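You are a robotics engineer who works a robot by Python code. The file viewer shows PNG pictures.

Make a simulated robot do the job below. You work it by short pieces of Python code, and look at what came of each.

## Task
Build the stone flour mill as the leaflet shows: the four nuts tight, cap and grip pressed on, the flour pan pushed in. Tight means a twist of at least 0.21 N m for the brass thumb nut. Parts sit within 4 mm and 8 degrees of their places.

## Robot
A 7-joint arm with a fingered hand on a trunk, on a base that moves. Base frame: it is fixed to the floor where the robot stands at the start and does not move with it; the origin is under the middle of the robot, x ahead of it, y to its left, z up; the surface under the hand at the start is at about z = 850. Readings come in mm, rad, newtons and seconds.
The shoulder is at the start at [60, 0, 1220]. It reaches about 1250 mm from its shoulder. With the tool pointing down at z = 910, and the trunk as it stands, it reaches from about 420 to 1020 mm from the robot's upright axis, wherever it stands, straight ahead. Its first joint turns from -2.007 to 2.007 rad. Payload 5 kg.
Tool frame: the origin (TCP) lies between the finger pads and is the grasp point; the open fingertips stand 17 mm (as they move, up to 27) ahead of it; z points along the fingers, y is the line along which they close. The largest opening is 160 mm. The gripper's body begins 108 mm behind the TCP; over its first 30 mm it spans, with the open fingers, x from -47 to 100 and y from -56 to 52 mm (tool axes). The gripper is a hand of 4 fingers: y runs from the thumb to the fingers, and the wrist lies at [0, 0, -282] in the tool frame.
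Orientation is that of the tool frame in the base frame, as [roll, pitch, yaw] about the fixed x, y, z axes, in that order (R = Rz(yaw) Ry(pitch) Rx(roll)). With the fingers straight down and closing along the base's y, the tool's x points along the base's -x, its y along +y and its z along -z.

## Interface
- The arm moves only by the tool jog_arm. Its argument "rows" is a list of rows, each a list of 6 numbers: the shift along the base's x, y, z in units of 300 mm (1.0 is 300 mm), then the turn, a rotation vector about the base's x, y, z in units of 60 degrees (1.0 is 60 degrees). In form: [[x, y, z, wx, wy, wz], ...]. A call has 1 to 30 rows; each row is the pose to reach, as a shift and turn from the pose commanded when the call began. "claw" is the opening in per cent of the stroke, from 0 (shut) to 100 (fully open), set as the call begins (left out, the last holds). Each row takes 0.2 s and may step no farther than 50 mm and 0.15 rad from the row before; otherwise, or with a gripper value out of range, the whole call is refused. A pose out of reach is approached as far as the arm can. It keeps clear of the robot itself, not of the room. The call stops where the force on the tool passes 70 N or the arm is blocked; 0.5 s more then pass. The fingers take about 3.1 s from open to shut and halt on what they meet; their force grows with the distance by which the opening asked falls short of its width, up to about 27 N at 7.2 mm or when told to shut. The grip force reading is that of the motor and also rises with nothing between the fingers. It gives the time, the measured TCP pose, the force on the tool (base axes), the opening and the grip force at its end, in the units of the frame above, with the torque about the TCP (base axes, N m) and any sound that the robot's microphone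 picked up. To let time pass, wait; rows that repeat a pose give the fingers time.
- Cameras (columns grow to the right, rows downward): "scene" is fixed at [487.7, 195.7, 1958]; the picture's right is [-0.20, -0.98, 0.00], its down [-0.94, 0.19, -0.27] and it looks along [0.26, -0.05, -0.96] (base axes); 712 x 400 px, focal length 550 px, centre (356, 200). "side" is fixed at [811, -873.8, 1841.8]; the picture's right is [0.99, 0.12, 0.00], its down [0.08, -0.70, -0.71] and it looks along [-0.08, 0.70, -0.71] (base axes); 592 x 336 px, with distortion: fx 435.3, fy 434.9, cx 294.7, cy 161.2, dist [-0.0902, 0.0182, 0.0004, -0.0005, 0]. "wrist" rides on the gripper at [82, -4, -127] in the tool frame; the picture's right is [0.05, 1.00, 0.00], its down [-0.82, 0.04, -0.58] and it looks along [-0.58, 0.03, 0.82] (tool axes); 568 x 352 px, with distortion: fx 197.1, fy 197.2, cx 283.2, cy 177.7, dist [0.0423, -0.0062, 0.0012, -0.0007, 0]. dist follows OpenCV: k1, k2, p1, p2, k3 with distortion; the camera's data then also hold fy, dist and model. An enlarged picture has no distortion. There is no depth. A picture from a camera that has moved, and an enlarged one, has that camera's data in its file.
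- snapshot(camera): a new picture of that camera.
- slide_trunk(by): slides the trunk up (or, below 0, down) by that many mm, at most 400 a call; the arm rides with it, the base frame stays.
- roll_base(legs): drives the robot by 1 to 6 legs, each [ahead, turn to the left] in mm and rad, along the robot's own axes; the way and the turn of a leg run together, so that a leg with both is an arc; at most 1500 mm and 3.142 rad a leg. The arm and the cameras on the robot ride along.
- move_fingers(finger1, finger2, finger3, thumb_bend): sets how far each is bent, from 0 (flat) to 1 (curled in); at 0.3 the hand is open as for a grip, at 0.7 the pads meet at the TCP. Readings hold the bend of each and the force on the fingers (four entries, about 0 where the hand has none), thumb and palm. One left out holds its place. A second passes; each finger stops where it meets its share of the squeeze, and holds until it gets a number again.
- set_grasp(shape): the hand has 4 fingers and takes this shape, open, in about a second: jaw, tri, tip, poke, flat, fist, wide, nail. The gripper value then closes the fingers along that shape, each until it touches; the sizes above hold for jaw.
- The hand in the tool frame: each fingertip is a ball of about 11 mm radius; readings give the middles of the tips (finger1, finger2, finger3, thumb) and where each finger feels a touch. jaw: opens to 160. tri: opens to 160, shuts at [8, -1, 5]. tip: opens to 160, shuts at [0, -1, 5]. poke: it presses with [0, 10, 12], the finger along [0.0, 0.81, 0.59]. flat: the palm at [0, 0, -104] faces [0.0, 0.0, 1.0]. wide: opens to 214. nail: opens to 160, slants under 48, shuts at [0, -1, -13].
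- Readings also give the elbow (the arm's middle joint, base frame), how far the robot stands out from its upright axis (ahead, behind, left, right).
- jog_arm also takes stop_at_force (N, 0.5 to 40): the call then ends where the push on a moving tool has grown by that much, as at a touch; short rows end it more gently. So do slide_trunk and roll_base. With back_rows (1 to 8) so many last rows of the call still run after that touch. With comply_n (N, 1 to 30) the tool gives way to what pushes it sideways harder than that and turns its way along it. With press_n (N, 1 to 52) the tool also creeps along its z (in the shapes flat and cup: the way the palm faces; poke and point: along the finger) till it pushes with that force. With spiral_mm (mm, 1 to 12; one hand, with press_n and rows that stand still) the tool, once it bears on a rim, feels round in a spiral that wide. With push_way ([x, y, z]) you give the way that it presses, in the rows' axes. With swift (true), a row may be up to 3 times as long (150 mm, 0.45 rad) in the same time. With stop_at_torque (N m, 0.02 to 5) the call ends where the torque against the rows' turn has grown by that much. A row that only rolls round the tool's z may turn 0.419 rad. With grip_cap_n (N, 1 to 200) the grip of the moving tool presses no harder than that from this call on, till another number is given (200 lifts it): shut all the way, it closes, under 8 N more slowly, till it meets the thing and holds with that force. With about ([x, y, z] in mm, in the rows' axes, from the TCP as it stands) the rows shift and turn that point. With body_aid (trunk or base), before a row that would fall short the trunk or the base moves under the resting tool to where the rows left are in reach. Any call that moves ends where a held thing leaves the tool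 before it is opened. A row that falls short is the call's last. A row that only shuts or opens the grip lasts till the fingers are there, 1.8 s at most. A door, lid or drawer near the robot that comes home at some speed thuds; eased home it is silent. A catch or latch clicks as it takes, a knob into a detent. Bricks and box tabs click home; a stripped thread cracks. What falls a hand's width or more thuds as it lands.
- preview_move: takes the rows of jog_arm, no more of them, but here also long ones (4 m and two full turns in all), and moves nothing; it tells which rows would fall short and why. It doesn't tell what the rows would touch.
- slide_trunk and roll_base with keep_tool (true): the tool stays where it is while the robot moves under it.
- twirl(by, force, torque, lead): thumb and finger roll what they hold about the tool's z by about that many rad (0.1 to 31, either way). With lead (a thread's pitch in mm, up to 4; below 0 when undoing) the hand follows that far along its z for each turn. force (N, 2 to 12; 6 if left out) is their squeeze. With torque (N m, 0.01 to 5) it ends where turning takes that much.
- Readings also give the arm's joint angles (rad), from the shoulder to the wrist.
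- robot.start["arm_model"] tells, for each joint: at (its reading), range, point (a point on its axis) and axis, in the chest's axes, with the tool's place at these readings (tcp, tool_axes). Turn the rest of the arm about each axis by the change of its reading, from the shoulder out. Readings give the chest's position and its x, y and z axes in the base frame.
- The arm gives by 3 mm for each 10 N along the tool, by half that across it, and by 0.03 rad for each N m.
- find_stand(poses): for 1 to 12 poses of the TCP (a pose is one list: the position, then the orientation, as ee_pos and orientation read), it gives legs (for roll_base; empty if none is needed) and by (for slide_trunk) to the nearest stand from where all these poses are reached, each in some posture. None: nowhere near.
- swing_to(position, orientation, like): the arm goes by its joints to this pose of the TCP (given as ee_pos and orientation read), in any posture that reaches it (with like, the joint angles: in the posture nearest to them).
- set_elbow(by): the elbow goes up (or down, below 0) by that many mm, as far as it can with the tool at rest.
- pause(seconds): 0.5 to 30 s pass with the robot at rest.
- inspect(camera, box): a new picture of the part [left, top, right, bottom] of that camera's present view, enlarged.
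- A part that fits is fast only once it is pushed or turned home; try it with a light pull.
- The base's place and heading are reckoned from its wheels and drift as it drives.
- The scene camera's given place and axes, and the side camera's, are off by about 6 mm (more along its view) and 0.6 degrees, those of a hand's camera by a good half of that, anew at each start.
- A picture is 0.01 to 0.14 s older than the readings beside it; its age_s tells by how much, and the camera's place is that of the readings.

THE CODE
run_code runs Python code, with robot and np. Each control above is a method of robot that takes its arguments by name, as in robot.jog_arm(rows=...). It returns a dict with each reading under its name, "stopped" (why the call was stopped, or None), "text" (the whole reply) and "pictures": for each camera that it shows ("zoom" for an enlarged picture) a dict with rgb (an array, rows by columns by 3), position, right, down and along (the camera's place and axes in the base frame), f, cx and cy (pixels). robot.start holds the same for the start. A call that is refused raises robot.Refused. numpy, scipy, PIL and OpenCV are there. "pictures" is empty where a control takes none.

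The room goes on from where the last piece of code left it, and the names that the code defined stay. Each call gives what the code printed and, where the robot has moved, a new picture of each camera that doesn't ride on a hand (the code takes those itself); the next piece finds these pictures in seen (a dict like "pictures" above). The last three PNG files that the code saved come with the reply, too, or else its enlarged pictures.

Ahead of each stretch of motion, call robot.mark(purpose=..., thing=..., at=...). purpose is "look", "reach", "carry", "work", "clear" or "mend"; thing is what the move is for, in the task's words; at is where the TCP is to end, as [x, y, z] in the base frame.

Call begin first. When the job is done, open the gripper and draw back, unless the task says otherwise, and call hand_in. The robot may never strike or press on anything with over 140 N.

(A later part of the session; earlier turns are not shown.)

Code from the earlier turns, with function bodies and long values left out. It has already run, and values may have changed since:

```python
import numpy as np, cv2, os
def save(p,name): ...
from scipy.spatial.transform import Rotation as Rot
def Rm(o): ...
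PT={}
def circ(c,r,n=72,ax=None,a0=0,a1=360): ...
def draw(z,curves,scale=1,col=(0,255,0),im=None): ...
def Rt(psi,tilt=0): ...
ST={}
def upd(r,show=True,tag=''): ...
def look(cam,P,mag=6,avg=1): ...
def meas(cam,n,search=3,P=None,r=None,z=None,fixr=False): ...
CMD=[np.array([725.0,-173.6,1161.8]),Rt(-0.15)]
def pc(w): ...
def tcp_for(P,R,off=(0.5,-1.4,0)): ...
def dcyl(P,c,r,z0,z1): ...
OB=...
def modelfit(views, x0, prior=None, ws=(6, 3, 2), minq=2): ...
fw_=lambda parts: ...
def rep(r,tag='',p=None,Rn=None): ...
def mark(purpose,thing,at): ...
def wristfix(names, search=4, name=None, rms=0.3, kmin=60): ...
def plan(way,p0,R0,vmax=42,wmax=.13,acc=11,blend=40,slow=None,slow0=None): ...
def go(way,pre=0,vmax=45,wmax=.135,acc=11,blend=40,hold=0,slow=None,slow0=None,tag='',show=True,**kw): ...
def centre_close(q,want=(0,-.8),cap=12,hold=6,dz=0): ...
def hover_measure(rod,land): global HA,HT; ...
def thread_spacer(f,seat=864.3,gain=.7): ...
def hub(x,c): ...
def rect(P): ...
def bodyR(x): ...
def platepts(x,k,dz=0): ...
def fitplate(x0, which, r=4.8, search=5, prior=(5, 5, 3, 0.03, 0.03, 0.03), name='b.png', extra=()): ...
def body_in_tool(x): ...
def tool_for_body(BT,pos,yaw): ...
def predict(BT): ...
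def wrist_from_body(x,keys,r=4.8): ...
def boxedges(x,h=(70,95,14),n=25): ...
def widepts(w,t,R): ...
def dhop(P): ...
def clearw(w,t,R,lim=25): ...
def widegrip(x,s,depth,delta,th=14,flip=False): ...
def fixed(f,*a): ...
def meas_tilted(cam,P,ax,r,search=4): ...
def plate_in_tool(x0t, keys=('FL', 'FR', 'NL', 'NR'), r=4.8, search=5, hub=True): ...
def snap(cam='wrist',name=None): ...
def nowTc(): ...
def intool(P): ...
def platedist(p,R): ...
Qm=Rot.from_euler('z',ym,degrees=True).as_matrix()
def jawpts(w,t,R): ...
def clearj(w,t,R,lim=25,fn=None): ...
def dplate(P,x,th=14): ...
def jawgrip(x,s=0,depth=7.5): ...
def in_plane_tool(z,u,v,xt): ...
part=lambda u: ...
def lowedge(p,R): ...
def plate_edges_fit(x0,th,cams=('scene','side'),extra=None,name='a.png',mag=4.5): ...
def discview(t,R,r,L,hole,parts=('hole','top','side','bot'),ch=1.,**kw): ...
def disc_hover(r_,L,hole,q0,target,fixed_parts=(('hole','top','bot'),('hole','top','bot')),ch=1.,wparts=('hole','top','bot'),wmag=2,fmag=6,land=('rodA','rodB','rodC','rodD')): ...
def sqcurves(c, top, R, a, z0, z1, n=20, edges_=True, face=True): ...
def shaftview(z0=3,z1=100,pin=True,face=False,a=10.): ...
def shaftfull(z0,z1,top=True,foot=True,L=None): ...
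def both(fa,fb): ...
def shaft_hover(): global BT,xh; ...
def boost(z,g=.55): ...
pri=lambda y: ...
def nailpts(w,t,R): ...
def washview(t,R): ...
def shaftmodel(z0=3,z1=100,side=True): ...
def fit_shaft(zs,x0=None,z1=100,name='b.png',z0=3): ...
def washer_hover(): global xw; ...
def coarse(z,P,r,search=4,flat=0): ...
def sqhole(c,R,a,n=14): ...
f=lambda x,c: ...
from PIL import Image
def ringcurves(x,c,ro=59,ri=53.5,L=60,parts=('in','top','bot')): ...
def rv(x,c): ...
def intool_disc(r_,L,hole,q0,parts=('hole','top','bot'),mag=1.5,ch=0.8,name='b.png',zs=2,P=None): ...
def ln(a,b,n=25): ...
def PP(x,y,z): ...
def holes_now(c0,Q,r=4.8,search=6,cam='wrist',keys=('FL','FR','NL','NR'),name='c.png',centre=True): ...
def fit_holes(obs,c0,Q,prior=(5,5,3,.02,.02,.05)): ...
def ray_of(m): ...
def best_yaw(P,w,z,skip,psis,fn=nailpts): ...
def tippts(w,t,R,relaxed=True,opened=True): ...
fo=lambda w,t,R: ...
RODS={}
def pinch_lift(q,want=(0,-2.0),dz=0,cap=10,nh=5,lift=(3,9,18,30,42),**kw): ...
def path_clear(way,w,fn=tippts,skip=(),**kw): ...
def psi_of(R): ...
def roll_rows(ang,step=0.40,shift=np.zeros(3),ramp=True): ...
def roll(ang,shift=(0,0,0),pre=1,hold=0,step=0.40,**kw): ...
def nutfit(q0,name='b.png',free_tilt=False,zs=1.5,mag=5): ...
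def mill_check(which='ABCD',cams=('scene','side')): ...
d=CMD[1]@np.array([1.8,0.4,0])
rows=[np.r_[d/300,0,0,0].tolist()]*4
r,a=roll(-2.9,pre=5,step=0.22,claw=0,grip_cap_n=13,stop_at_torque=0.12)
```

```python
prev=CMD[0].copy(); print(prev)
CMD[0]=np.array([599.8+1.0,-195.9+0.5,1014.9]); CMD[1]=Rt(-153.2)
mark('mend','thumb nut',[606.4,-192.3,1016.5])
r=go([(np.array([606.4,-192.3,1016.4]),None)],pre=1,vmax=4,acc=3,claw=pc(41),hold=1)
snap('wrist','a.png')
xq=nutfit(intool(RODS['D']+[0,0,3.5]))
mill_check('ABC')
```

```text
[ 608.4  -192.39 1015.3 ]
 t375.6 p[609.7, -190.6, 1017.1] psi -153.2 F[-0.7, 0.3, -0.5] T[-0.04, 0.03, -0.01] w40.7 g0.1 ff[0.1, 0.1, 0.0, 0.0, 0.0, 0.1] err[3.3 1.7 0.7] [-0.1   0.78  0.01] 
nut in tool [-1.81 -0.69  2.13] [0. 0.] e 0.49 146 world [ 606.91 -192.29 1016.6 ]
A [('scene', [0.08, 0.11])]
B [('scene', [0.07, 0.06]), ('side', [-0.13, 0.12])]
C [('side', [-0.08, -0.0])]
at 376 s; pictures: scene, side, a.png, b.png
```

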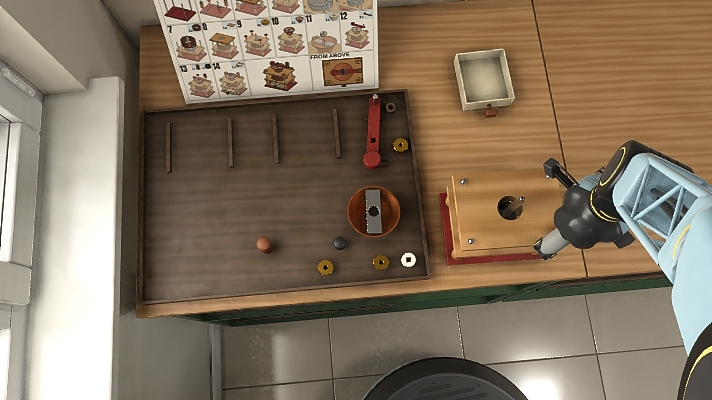

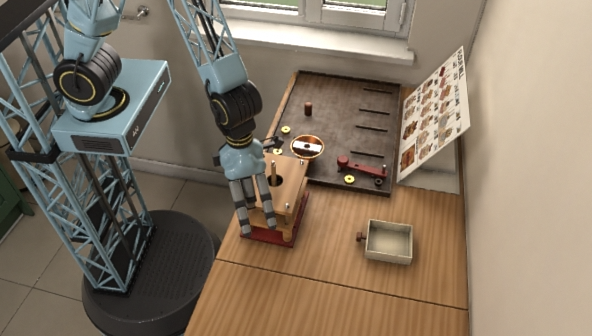

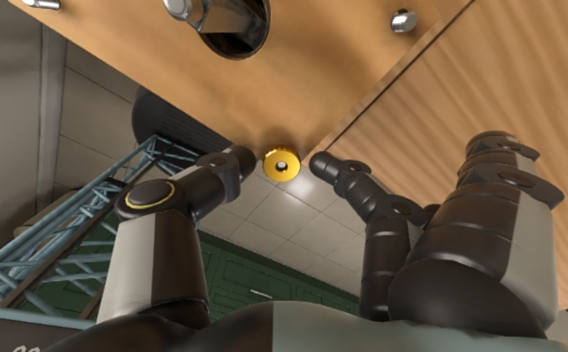

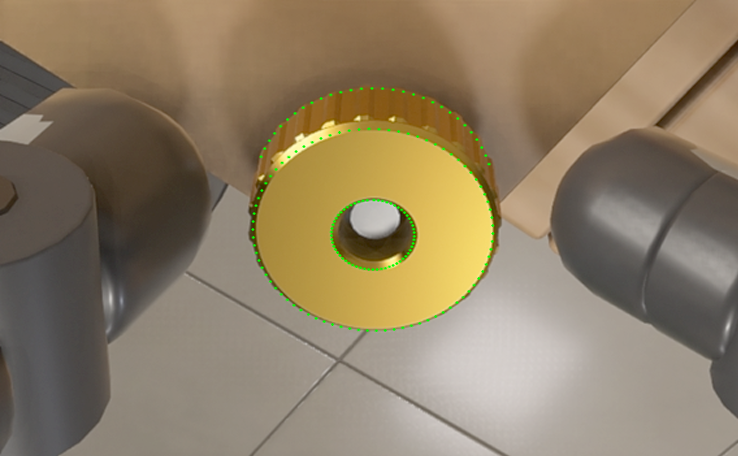

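```python
mark('work','thumb nut',[606.4,-192.3,1015.5])
d=CMD[1]@np.array([-2.0,0.2,0]); d[2]=-1.3
w=np.radians([0.15,-0.45,0])/(np.pi/3)
rows=[np.r_[d/300,w].tolist()]*6
r=robot.jog_arm(rows=rows,claw=0,grip_cap_n=20); upd(r,False); CMD[0]=CMD[0]+d; rep(r); print(r['fingertips'])
snap('wrist')
xq=nutfit([0,-0.5,1.0],name='a.png')
r,a=roll(-0.25,pre=0,step=0.05,hold=2,stop_at_torque=0.26)
print(r['ft_torque'],r['fingertips'])
snap('wrist')
xq=nutfit([0,-0.5,1.0])
```

```text
t377.3 p[606.6, -192.0, 1017.0] psi -153.6 F[-1.05, 0.03, 2.03] T[-0.14, 0.01, -0.23] w27.1 g19.8 ff[0.0, 16.3, 0.1, 0.0, 18.8, 0.0] touch: [-, [6.2, 23.0, 18.3], -, [2.7, -17.6, 6.2]]
[[30.4, 110.6, -3.6], [0.9, 23.5, 6.9], [-30.2, 110.0, -3.8], [0.0, -25.2, 3.1]]
nut in tool [ 1.23 -0.03  0.63] [0. 0.] e 0.54 145 world [ 606.89 -191.27 1015.21]
 t378.8 p[607.5, -191.8, 1014.7] psi -167.6 F[-3.75, -0.67, 0.55] T[0.04, 0.05, 0.04] w26.1 g20.4 ff[0.0, 16.3, 0.1, 0.0, 20.5, 0.0] touch: [-, [-1.5, 15.1, 5.7], -, [0.4, -17.0, 4.9]]
   turned -0.25 q [-0.065, 0.396, -0.546, 2.271, 0.386, 0.565, 0.576]
[0.04, 0.05, 0.04] [[29.9, 95.1, 4.3], [0.7, 22.3, 6.3], [-30.4, 93.5, 4.5], [-0.4, -24.3, 3.1]]
nut in tool [0.68 0.72 0.54] [0. 0.] e 0.53 135 world [ 607.49 -192.06 1015.26]
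at 379 s; pictures: scene, side, a.png, b.png
```

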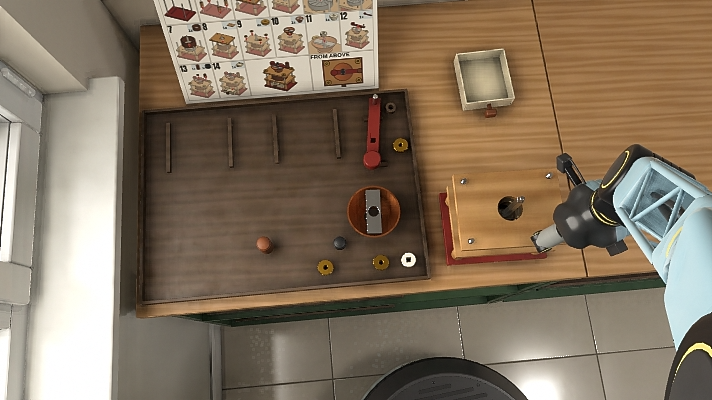

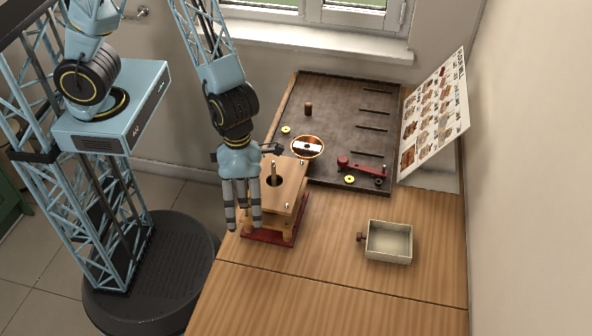

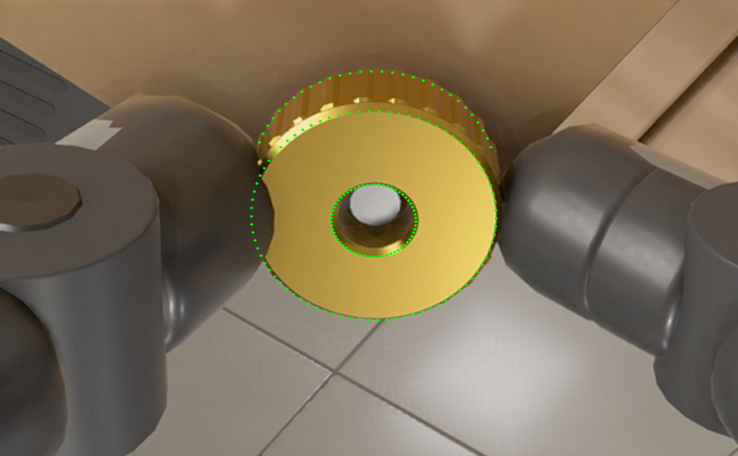

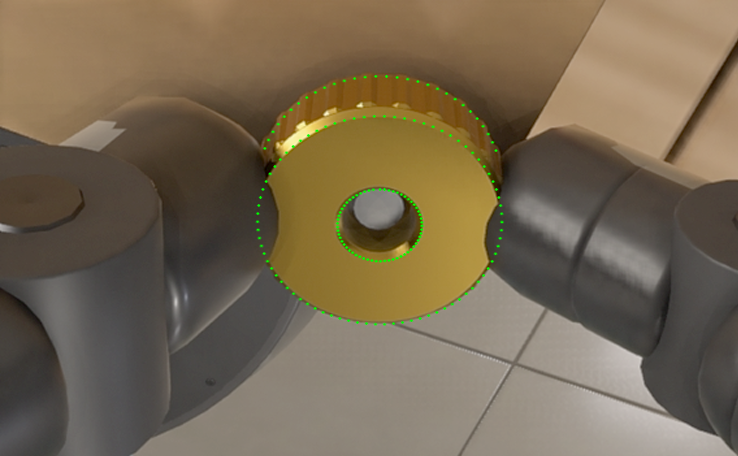

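```python
d=CMD[1]@np.array([0.5,0.8,0]); d[2]=2.0
rows=[[0,0,0,0,0,0]]+[np.r_[d/300,0,0,0].tolist()]*2
r=robot.jog_arm(rows=rows,claw=pc(37)); upd(r,False); CMD[0]=CMD[0]+d; rep(r)
r,a=roll(-2.45,pre=4,step=0.14,claw=0,grip_cap_n=13,stop_at_torque=0.13)
print(r['ft_torque'],r['fingertips'])
snap('wrist','a.png')
xq=nutfit([0,-0.5,2.5])
```

```text
t380.7 p[607.8, -193.4, 1018.7] psi -167.6 F[0.1, 0.1, 0.0] T[0.02, 0.0, 0.02] w36.1 g0.1 ff[0.1, 0.1, 0.0, 0.0, 0.0, 0.0] 
 t386.3 p[607.3, -193.1, 1017.0] psi 52.2 F[-3.9, 3.4, 0.2] T[0.08, 0.02, 0.06] w24.3 g13.0 ff[0.0, 13.9, 0.0, 0.0, 9.2, 0.0] touch: [-, [-1.0, 14.6, 5.2], -, [1.4, -13.8, 3.8]]
   turned -2.45 q [-0.511, 0.646, -1.126, 2.269, 0.881, 0.782, 2.567]
[0.08, 0.02, 0.06] [[30.6, 99.1, 2.2], [-0.3, 22.8, 5.8], [-29.4, 103.8, 1.7], [-0.5, -24.4, 3.9]]
nut in tool [-0.37  1.23  2.71] [ 0. -0.] e 0.44 115 world [ 606.14 -192.88 1013.97]
at 386 s; pictures: scene, side, a.png, b.png
```

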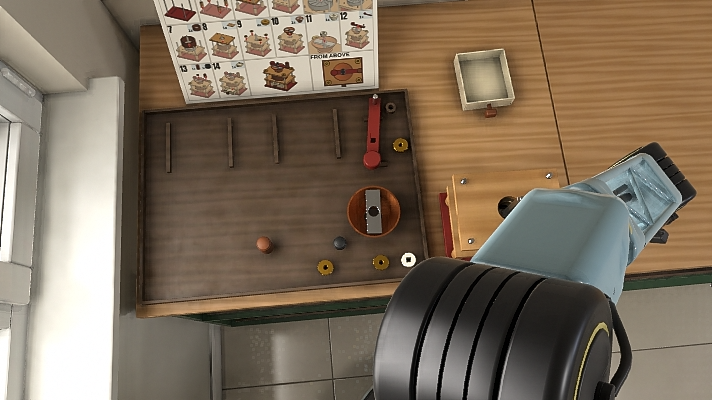

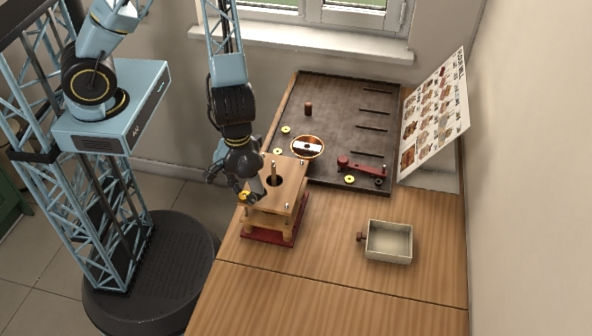

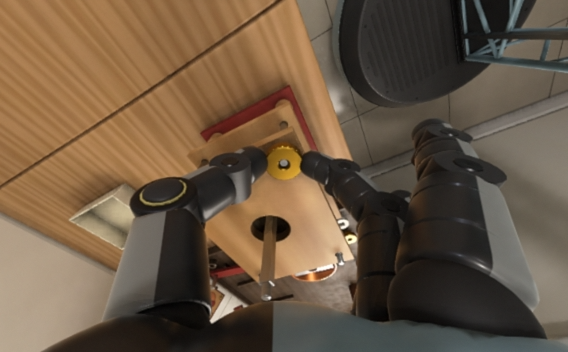

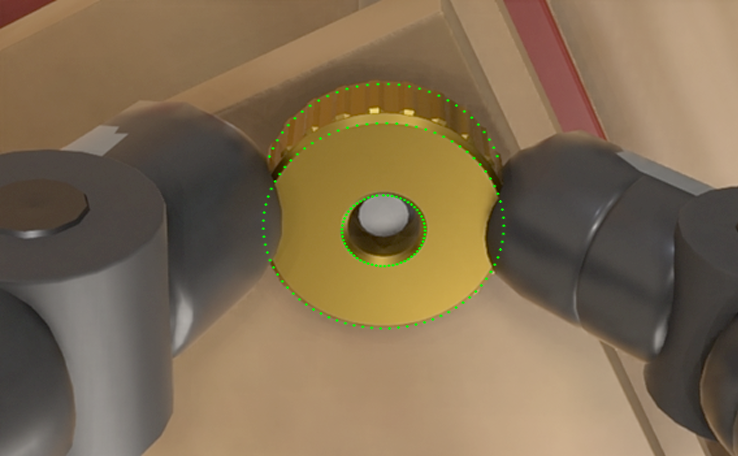

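```python
z=look('side',RODS['D']+[0,0,-2],12,avg=3)
cv=[circ(np.r_[RODS['D'][:2],1014.0],14.5),circ(np.r_[RODS['D'][:2],1004.5],15,a0=180,a1=360)]
Image.fromarray(draw(boost(z),cv,scale=1.6)).save('a.png')
def plate_outline(c=np.array([670.9,-121.7,998.6]),Q=Qm):
    cs=[c+Q@np.array([sx*70,sy*95,0]) for sx,sy in ((1,1),(1,-1),(-1,-1),(-1,1))]
    return [ln(cs[i],cs[(i+1)%4],40) for i in range(4)]
z=look('side',[671,-122,998],5.5,avg=3)
Image.fromarray(draw(boost(z),plate_outline()+[circ(np.array([670.9,-121.7,998.6]),22.7)],scale=2)).save('b.png')
```

```text
at 386 s; pictures: a.png, b.png
```

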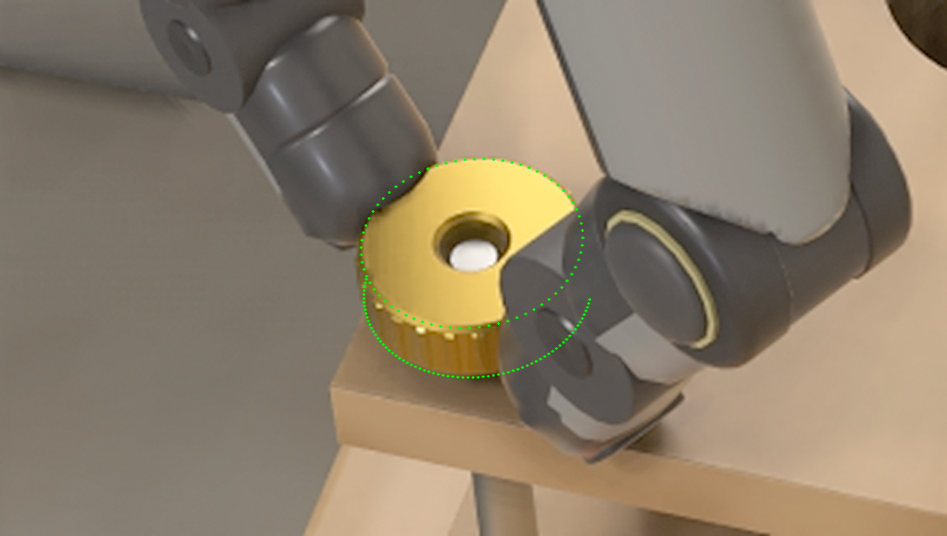

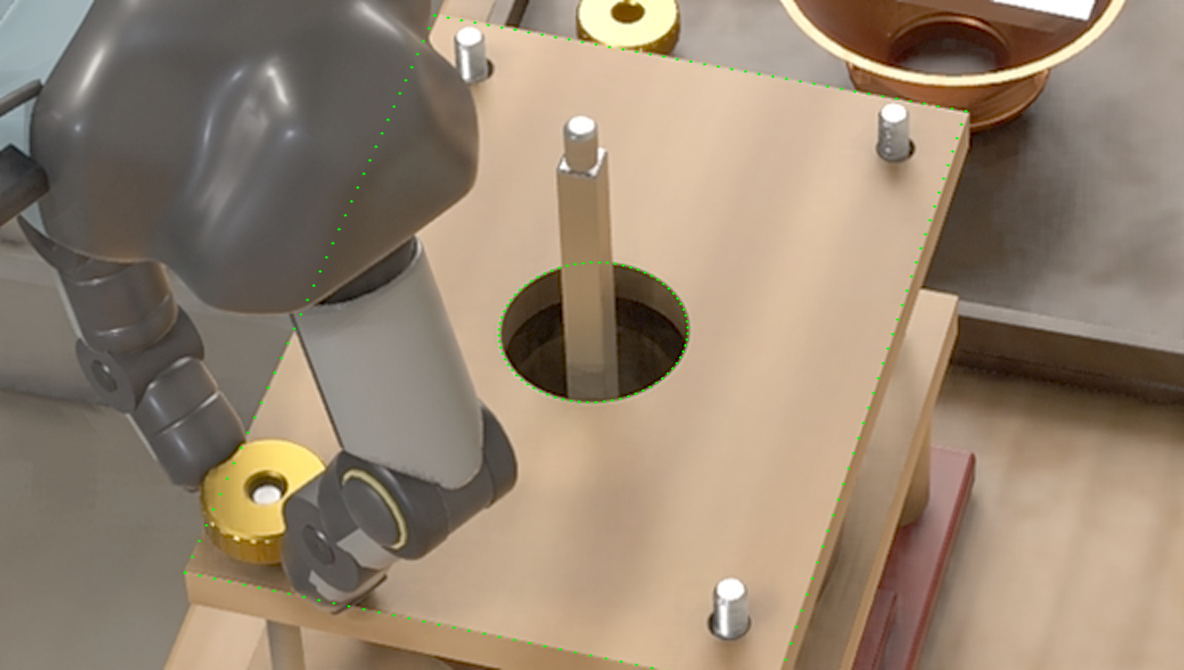

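```python
r,a=roll(2.65,pre=2,claw=pc(40),shift=(0,0,-0.4))
snap('wrist'); xq=nutfit([0,-0.5,3.0],name='a.png')
r,a=roll(-2.6,pre=4,step=0.14,claw=0,grip_cap_n=13,stop_at_torque=0.13,shift=np.r_[(CMD[1]@np.array([xq[0],xq[1]+0.3,0]))[:2],0]*0.7)
print(r['ft_torque'],r['fingertips'])
snap('wrist')
xq=nutfit([0,-0.5,3.0])
```

```text
t390.7 p[606.7, -193.3, 1017.1] psi -155.8 F[0.2, -0.3, 0.0] T[-0.01, 0.0, 0.02] w40.9 g0.1 ff[0.0, 0.0, 0.0, 0.0, 0.0, 0.0] 
   turned 2.65 q [-0.005, 0.382, -0.48, 2.267, 0.337, 0.56, 0.415]
nut in tool [-0.01 -1.66  3.07] [0. 0.] e 0.49 148 world [ 606.78 -191.64 1015.59]
 t396.4 p[606.4, -192.5, 1017.2] psi 54.6 F[-2.1, -1.4, 0.3] T[0.01, 0.02, -0.01] w24.7 g13.1 ff[0.0, 12.3, 0.0, 0.0, 11.5, 0.1] touch: [-, [0.5, 14.6, 6.4], -, [1.3, -15.1, 4.9]]
   turned -2.60 q [-0.51, 0.634, -1.114, 2.271, 0.864, 0.766, 2.545]
[0.01, 0.02, -0.01] [[29.4, 94.9, 4.1], [0.2, 23.2, 5.3], [-30.0, 93.8, 4.9], [0.3, -23.8, 4.2]]
nut in tool [-0.67  1.54  4.41] [-0. -0.] e 0.70 124 world [ 606.66 -191.88 1011.82]
at 396 s; pictures: scene, side, a.png, b.png
```

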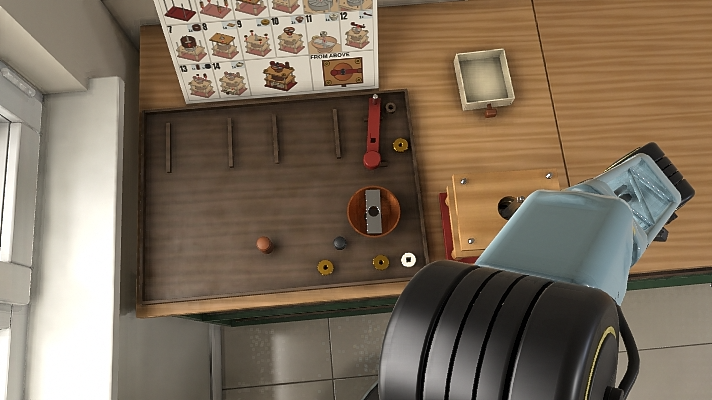

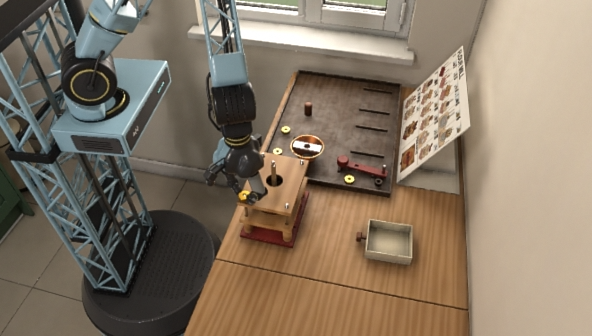

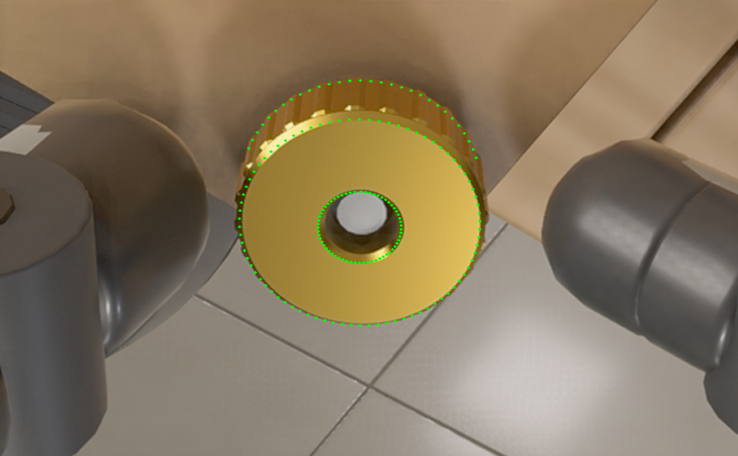

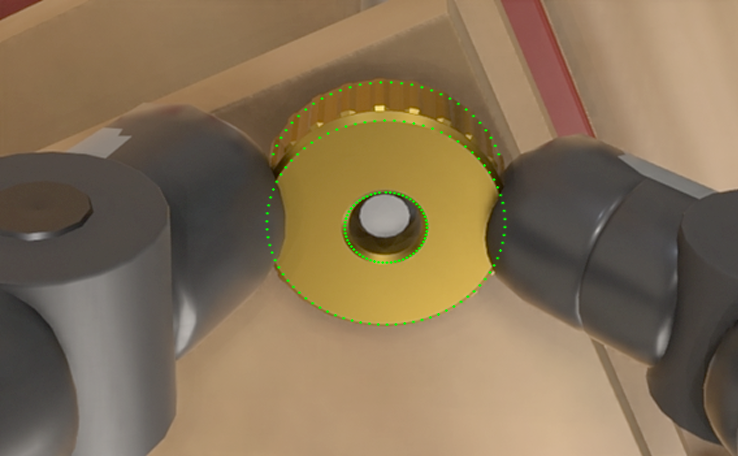

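```python
def nut_z(n,cam='side',z0=1014,name=None,mag=10):
    P=np.r_[RODS[n][:2],z0]; z=look(cam,P,mag,avg=3); zb=boost(z,0.7)
    f=lambda x,c: [circ(np.r_[P[:2]+x[1:3],x[0]],14.55,n=90),circ(np.r_[P[:2]+x[1:3],x[0]],5.05,n=50)]
    x,e,k=modelfit([(zb,f)],[z0,0,0],lambda y:y[1:3]/0.02,ws=(10,5,3,2)); print('nut',n,'top z %.2f'%x[0],np.round(x[1:],2),'e %.2f'%e,k)
    if name: Image.fromarray(draw(zb,f(x,None),scale=1.4)).save(name)
    return x[0]
nut_z('D',name='a.png')
def plate_fit(name='b.png',cams=('side',)):
    zs=[boost(look(cam,[671,-122,998],5.0,avg=3),0.7) for cam in cams]
    def f(x,c):
        Q=Rot.from_rotvec([x[3],x[4],x[5]]).as_matrix()@Qm; cc=np.array(x[:3])
        o=plate_outline(cc,Q); return [o[0][3:-3],o[1][3:-3],o[2][3:-3],o[3][3:-3],circ(cc,22.7,ax=Q[:,2])]
    x0=np.array([670.9,-121.7,998.6,0,0,0])
    x,e,k=modelfit([(z,f) for z in zs],x0,lambda y:(y-x0)/np.array([.6,.6,1,.02,.02,.004]),ws=(8,4,2))
    Q=Rot.from_rotvec(x[3:]).as_matrix()@Qm
    print('plate',np.round(x[:3],2),np.round(np.degrees(x[3:]),2),'e %.2f'%e,k,'z at rods',[round(float((x[:3]+Q@np.array([a,b,0]))[2]),2) for a,b in ((-55,78),(55,78),(55,-78),(-55,-78))])
    if name: Image.fromarray(draw(zs[0],f(x,None),scale=2)).save(name)
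    return x
plate_fit()
```

```text
nut D top z 1013.81 [0. 0.] e 0.75 106
plate [ 671.09 -121.29  998.35] [ 0.06 -0.1  -0.38] e 0.23 190 z at rods [998.36, 998.53, 998.35, 998.18]
at 396 s; pictures: a.png, b.png
```

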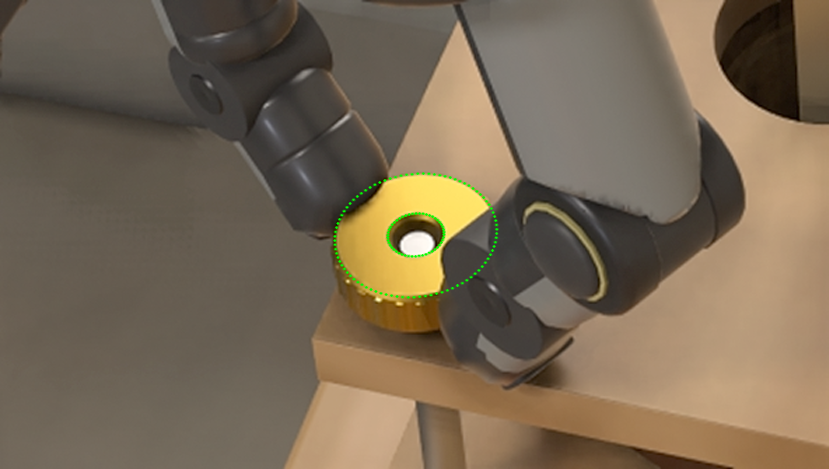

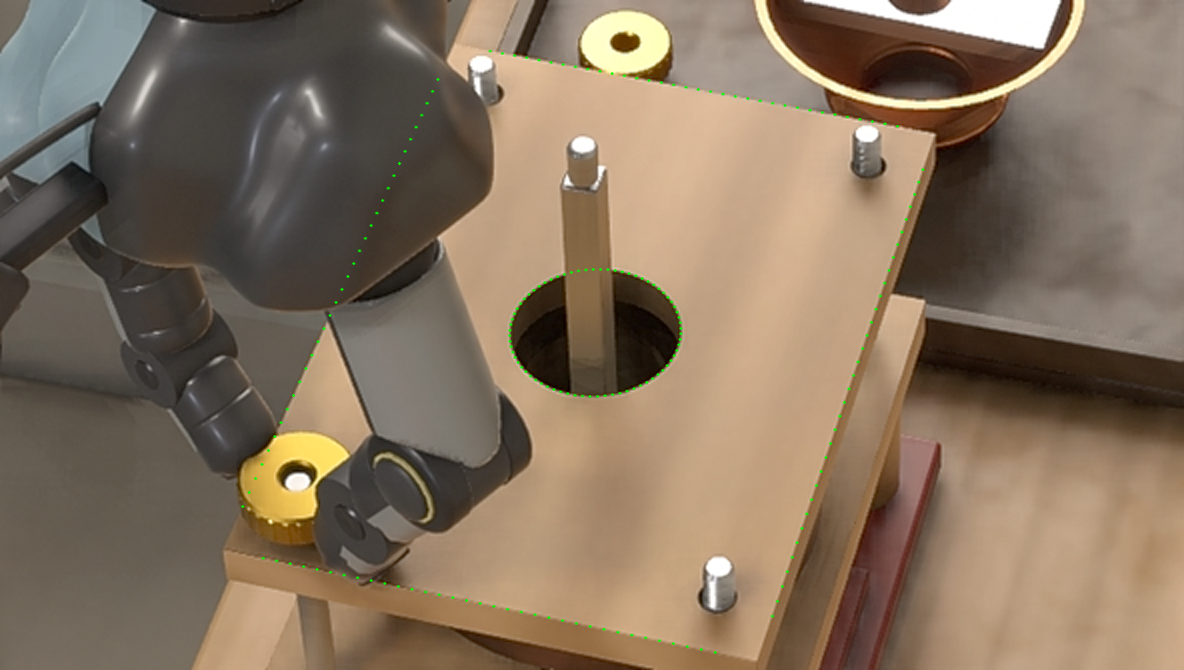

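```python
r,a=roll(2.6,pre=2,claw=pc(40),shift=(0,0,-0.2))
r,a=roll(-2.6,pre=4,step=0.14,claw=0,grip_cap_n=13,stop_at_torque=0.13)
print(r['ft_torque'],r['fingertips'])
snap('wrist')
xq=nutfit([0,-0.5,3.3])
nut_z('D',name='a.png',z0=1013.4)
```

```text
t400.0 p[608.8, -190.8, 1017.4] psi -155.9 F[-0.8, 0.3, 0.4] T[-0.02, -0.02, 0.01] w40.1 g0.0 ff[0.1, 0.0, 0.1, 0.1, 0.0, 0.0] 
   turned 2.60 q [-0.005, 0.38, -0.473, 2.271, 0.328, 0.555, 0.428]
 t405.8 p[607.0, -192.9, 1017.4] psi 54.7 F[-2.8, -1.0, 0.0] T[-0.03, -0.02, 0.04] w23.8 g13.0 ff[0.0, 12.7, 0.0, 0.0, 11.4, 0.0] touch: [-, [-0.8, 14.5, 7.1], -, [1.1, -14.7, 5.1]]
   turned -2.60 q [-0.51, 0.637, -1.115, 2.272, 0.873, 0.764, 2.534]
[-0.03, -0.02, 0.04] [[29.9, 107.8, -0.8], [-0.3, 23.2, 6.3], [-30.2, 97.8, 3.4], [-0.3, -23.8, 3.7]]
nut in tool [-0.66  1.51  4.31] [-0. -0.] e 0.66 132 world [ 606.59 -192.05 1011.78]
nut D top z 1013.39 [0. 0.] e 0.71 107
at 406 s; pictures: scene, side, b.png, a.png
```

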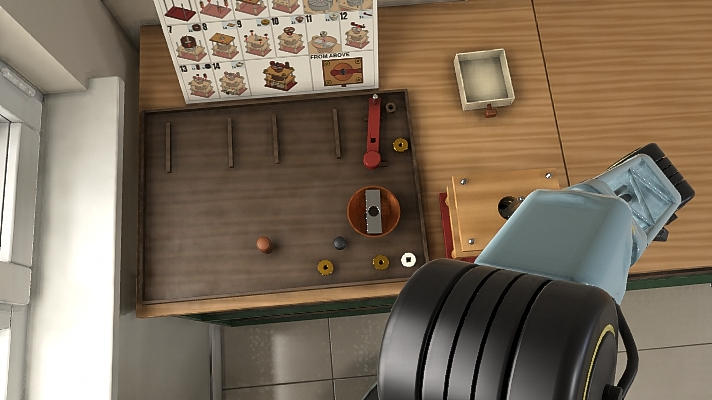

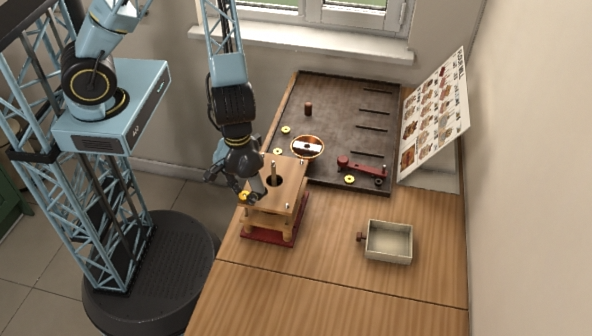

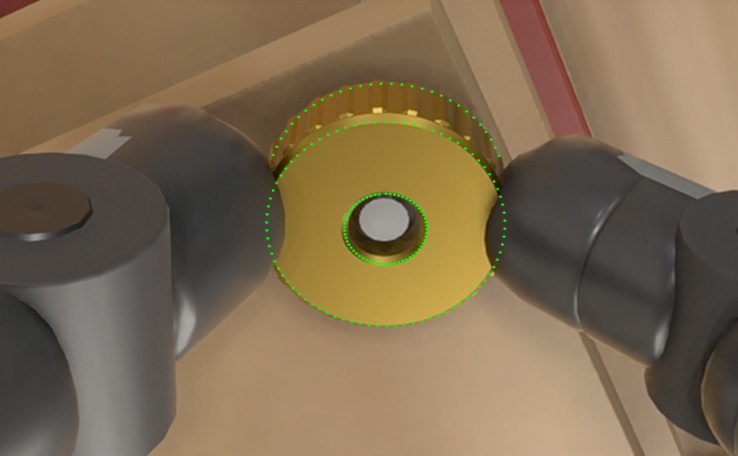

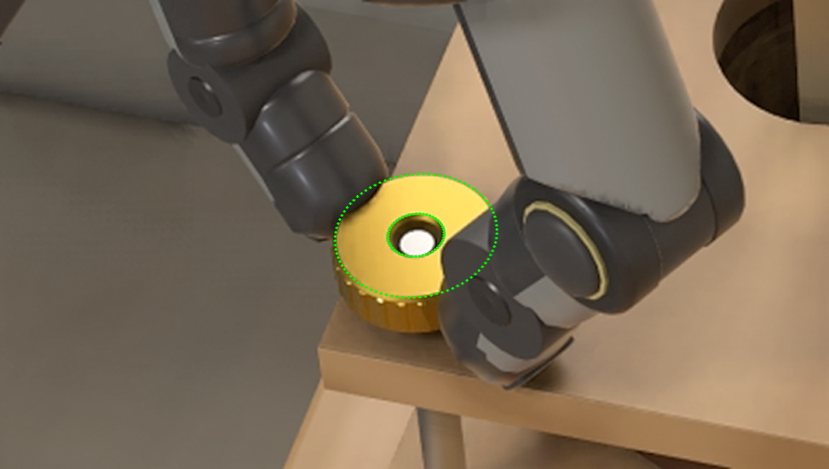

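```python
xp=plate_fit(cams=('side',))
z=look('scene',[690,-60,998],7,avg=3); save(boost(z),'a.png')
```

```text
plate [ 670.93 -121.54  998.25] [ 0.28 -0.3   0.6 ] e 0.23 189 z at rods [998.42, 998.92, 998.07, 997.57]
at 406 s; pictures: b.png, a.png
```

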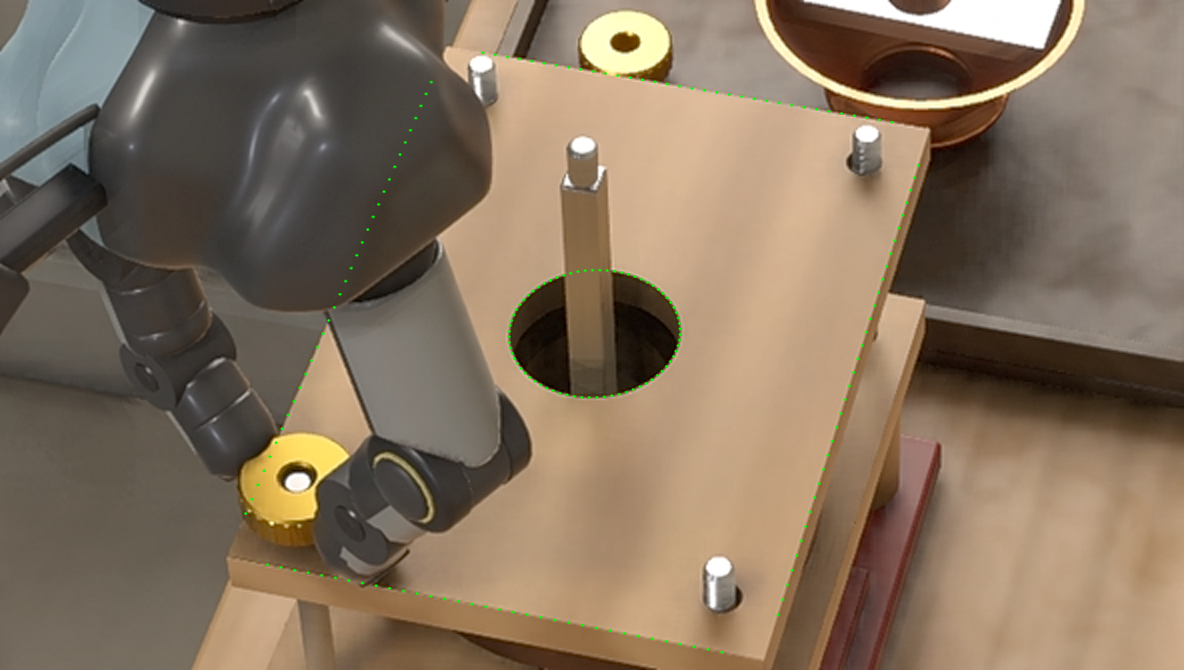

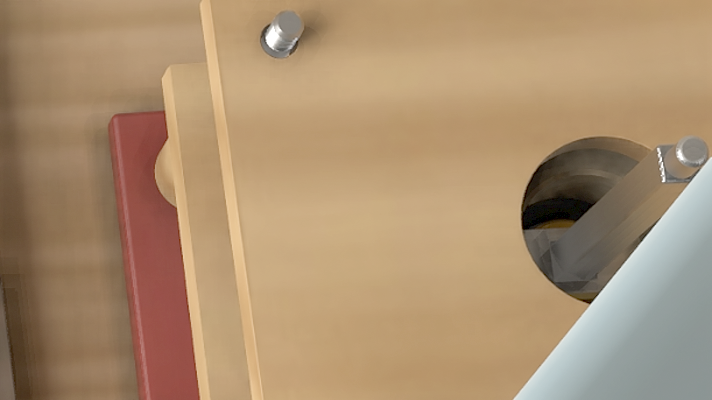

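```python
r,a=roll(1.9,pre=2,claw=pc(40),shift=(0,0,0.0))
r,a=roll(-1.6,pre=4,step=0.1,hold=2,claw=0,grip_cap_n=15,stop_at_torque=0.15)
print(r['ft_torque'],r['fingertips'])
snap('wrist')
xq=nutfit([0,-0.5,3.6],name=None)
nut_z('D',name='a.png',z0=1013.2)
xp=plate_fit(cams=('side',))
```

```text
t408.9 p[607.9, -193.4, 1017.3] psi 164.1 F[-0.2, 0.3, 0.4] T[0.02, 0.03, 0.03] w39.9 g0.1 ff[0.0, 0.1, 0.0, 0.1, 0.2, 0.0] 
   turned 1.90 q [-0.159, 0.421, -0.654, 2.271, 0.469, 0.579, 0.993]
 t414.2 p[607.1, -191.8, 1016.9] psi 72.0 F[-2.78, -1.42, 0.42] T[0.0, 0.03, 0.03] w25.1 g15.2 ff[0.0, 13.8, 0.0, 0.1, 11.7, 0.1] touch: [-, [0.4, 15.6, 6.3], -, [-1.8, -14.4, 5.5]]
   turned -1.60 q [-0.468, 0.586, -1.047, 2.274, 0.808, 0.717, 2.29]
[0.0, 0.03, 0.03] [[29.5, 94.0, 4.5], [-0.2, 23.0, 6.1], [-29.9, 94.3, 4.1], [0.5, -24.5, 3.5]]
nut in tool [-0.93  1.29  4.68] [-0. -0.] e 0.80 143 world [ 606.49 -191.93 1012.33]
nut D top z 1012.96 [0. 0.] e 0.72 115
plate [ 670.87 -121.53  998.52] [ 0.71 -0.59  0.55] e 0.23 174 z at rods [999.1, 1000.06, 997.94, 996.98]
at 414 s; pictures: scene, side, a.png, b.png
```

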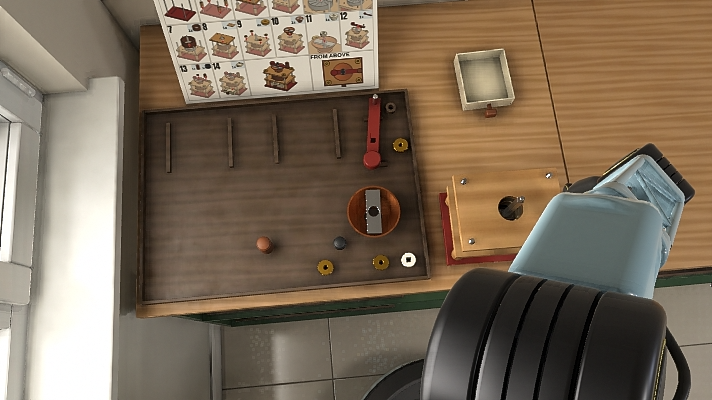

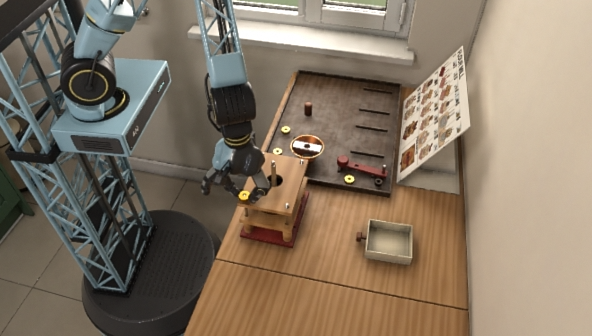

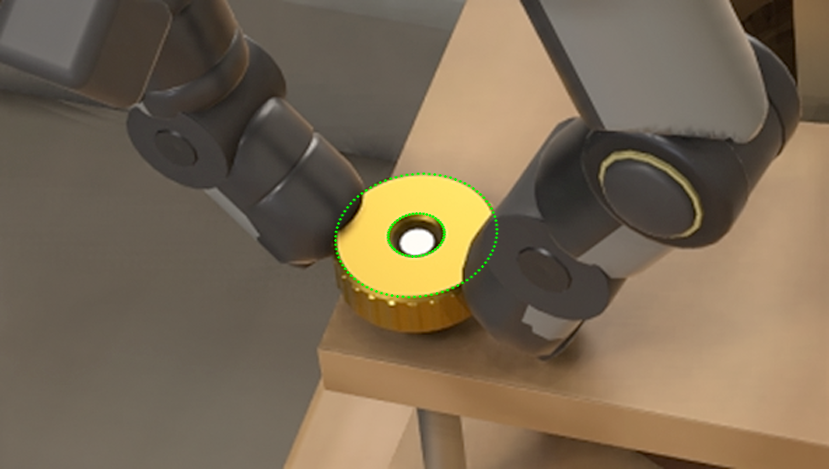

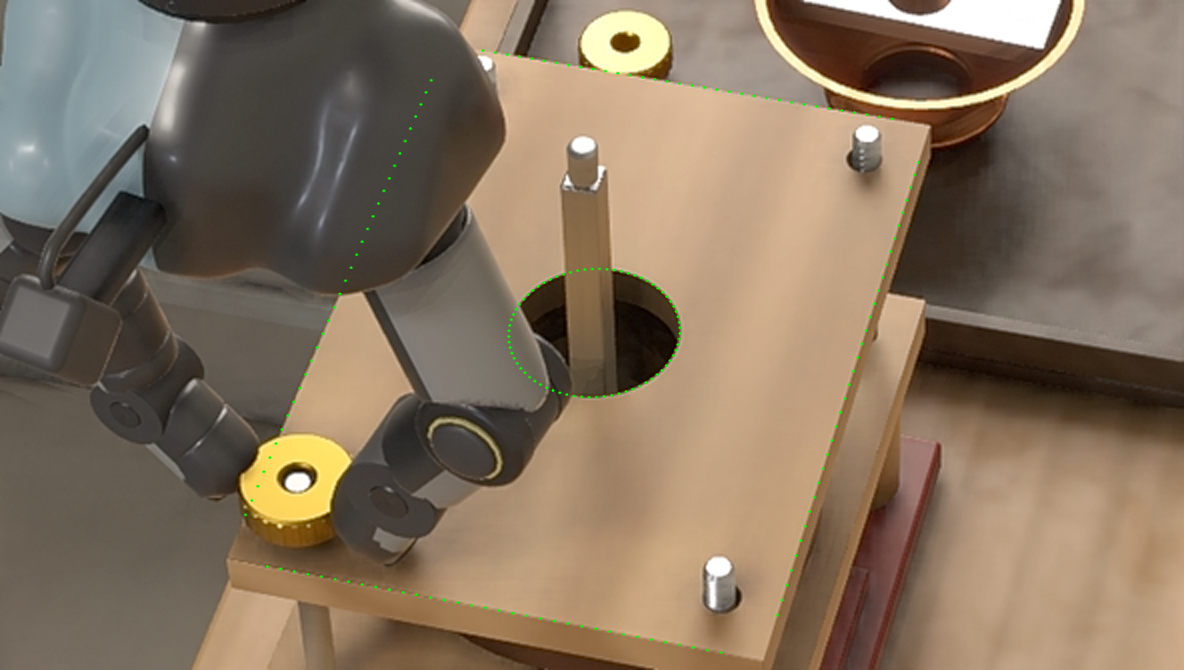

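```python
r,a=roll(2.55,pre=0,step=0.14,hold=1,claw=0,grip_cap_n=13,stop_at_torque=0.2)
xp=plate_fit(cams=('side',))
snap('wrist'); xq=nutfit([0,-0.5,3.3],name='a.png')
```

```text
t418.3 p[607.6, -192.0, 1017.2] psi -141.7 F[-1.7, 2.0, 0.6] T[0.07, 0.08, -0.02] w23.5 g13.4 ff[0.0, 11.1, 0.0, 0.0, 14.4, 0.0] touch: [-, [0.8, 14.6, 5.9], -, [-1.0, -15.3, 5.2]]
   turned 2.55 q [0.054, 0.374, -0.41, 2.264, 0.29, 0.56, 0.213]
plate [ 670.98 -121.65  998.52] [ 0.03  0.03 -0.55] e 0.20 151 z at rods [998.59, 998.52, 998.45, 998.52]
nut in tool [-0.74 -0.07  4.66] [0. 0.] e 0.50 135 world [ 607.62 -192.64 1013.74]
at 418 s; pictures: scene, side, b.png, a.png
```

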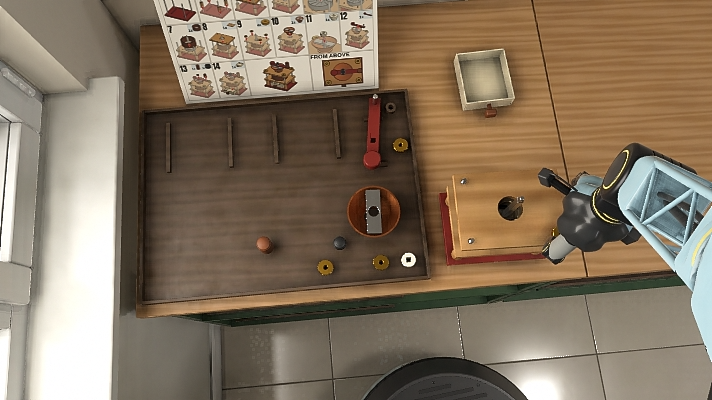

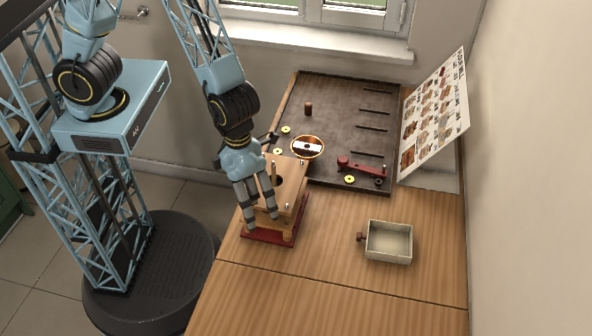

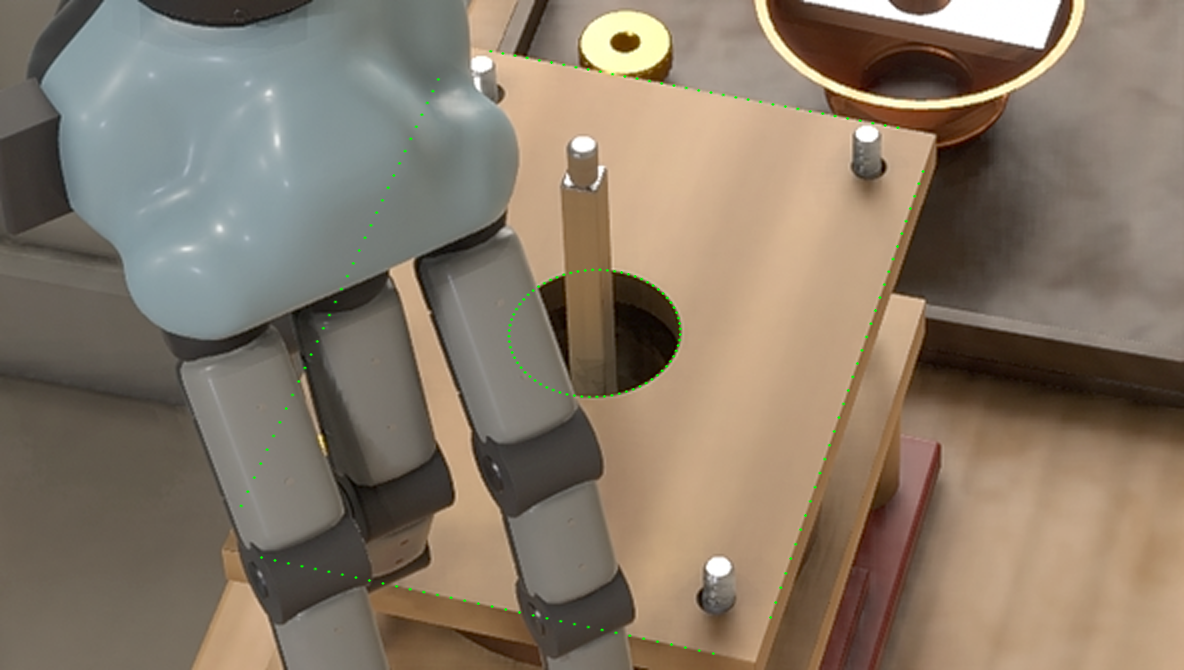

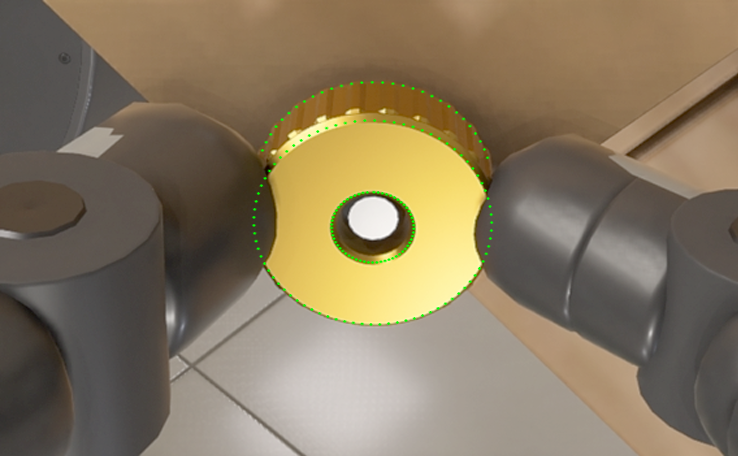

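```python
print(CMD[0],psi_of(CMD[1]),np.round(Rot.from_matrix(Rm(ST['orientation'])@CMD[1].T).as_rotvec()*57.3,2))
CMD[0]=np.array([607.4,-192.2,1018.2])
OB['cpin']=fixed(dcyl,np.array([977.2,56.2]),4.5,858,909)
OB['nutD']=fixed(dcyl,RODS['D'][:2],15,998,1013.6)
print([(p,m,k,i) for p,m,k,i in best_yaw(PT['nut4'],40,876.3,['nut4'],range(-110,-94,2),fn=fo)])
print([(p,m,k,i) for p,m,k,i in best_yaw(PT['nut4'],40,876.3,['nut4'],range(-110,-94,2),fn=tippts)])
R4=Rt(-103)
tg=tcp_for([PT['nut4'][0],PT['nut4'][1],893.],R4,off=(0,-1.5,0))+[0.3,0.8,0]
p0=CMD[0].copy()
way=[(np.array([p0[0],p0[1],1100.]),None),(np.array([770,-60,1100.]),R4),(np.array([tg[0],tg[1],980.]),None),(tg,None)]
path_clear(way,42,blend=40,skip=('nutD','rodD'))
```

```text
[ 604.97 -193.19 1016.5 ] -141.74084409738356 [0.56 0.37 0.01]
[(-110, 3.0, 'rimR', 1), (-108, 4.1, 'rimR', 1), (-106, 5.3, 'rimR', 1), (-104, 6.4, 'rimR', 1), (-102, 6.8, 'rimB', 2), (-100, 6.8, 'rimB', 2), (-98, 4.7, 'cpin', 2), (-96, 1.5, 'cpin', 2)]
[(-110, -7.7, 'stand', 12), (-108, -8.7, 'stand', 12), (-106, -8.9, 'stand', 12), (-104, -8.3, 'stand', 12), (-102, -7.1, 'stand', 12), (-100, -5.3, 'stand', 12), (-98, -7.3, 'rimR', 13), (-96, -10.7, 'rimR', 13)]
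16 {'mill': (13.8, 1, [607.0, -192.0, 1030.0]), 'shaft': (16.8, 0, [699.0, -117.0, 1100.0]), 'cpin': (8.4, 12, [876.0, 24.0, 893.0]), 'knob': (27.3, 0, [876.0, 24.0, 893.0]), 'crank': (4.0, 12, [876.0, 24.0, 893.0]), 'nut4': (9.8, 0, [876.0, 24.0, 893.0]), 'rimR': (8.2, 13, [876.0, 24.0, 893.0]), 'rimB': (13.6, 12, [876.0, 24.0, 893.0]), 'stand': (0.0, 12, [876.0, 24.0, 893.0]), 'supB': (20.9, 0, [876.0, 24.0, 893.0]), 'supA': (23.4, 12, [876.0, 24.0, 893.0])}
at 418 s; pictures: none, as the robot has not moved
```

```python
CMD[1]=Rot.from_rotvec(np.radians([0.75,0.05,0])).as_matrix()@CMD[1]
R4=Rt(-101)
tg=tcp_for([PT['nut4'][0],PT['nut4'][1],887.],R4,off=(0,-1.5,0))+[0.3,0.8,0]
p0=CMD[0].copy()
mark('reach','thumb nut',[tg[0],tg[1],877])
way=[(np.array([p0[0],p0[1],1100.]),None),(np.array([770,-60,1100.]),R4),(np.array([tg[0],tg[1],980.]),None),(tg,None)]
r=go(way,pre=2,claw=pc(42),blend=40,slow0=(12,8),slow=(35,14),hold=1)
snap('wrist','a.png')
xq=nutfit(intool(np.array(PT['nut4'])))
print(intool(np.array(PT['nut4'])))
```

```text
t423.9 p[878.3, 24.8, 884.7] psi -101.0 F[-0.4, -0.4, -0.1] T[-0.02, 0.01, -0.04] w42.0 g0.1 ff[0.0, 0.0, 0.0, 0.0, 0.0, 0.0] err[ 2.   1.  -2.3] [-0.44 -0.18  0.01] 
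nut in tool [-1.39 -2.28 12.76] [0. 0.] e 0.70 153 world [874.95  22.61 871.95]
[-0.86 -2.85 11.52]
at 424 s; pictures: scene, side, a.png, b.png
```

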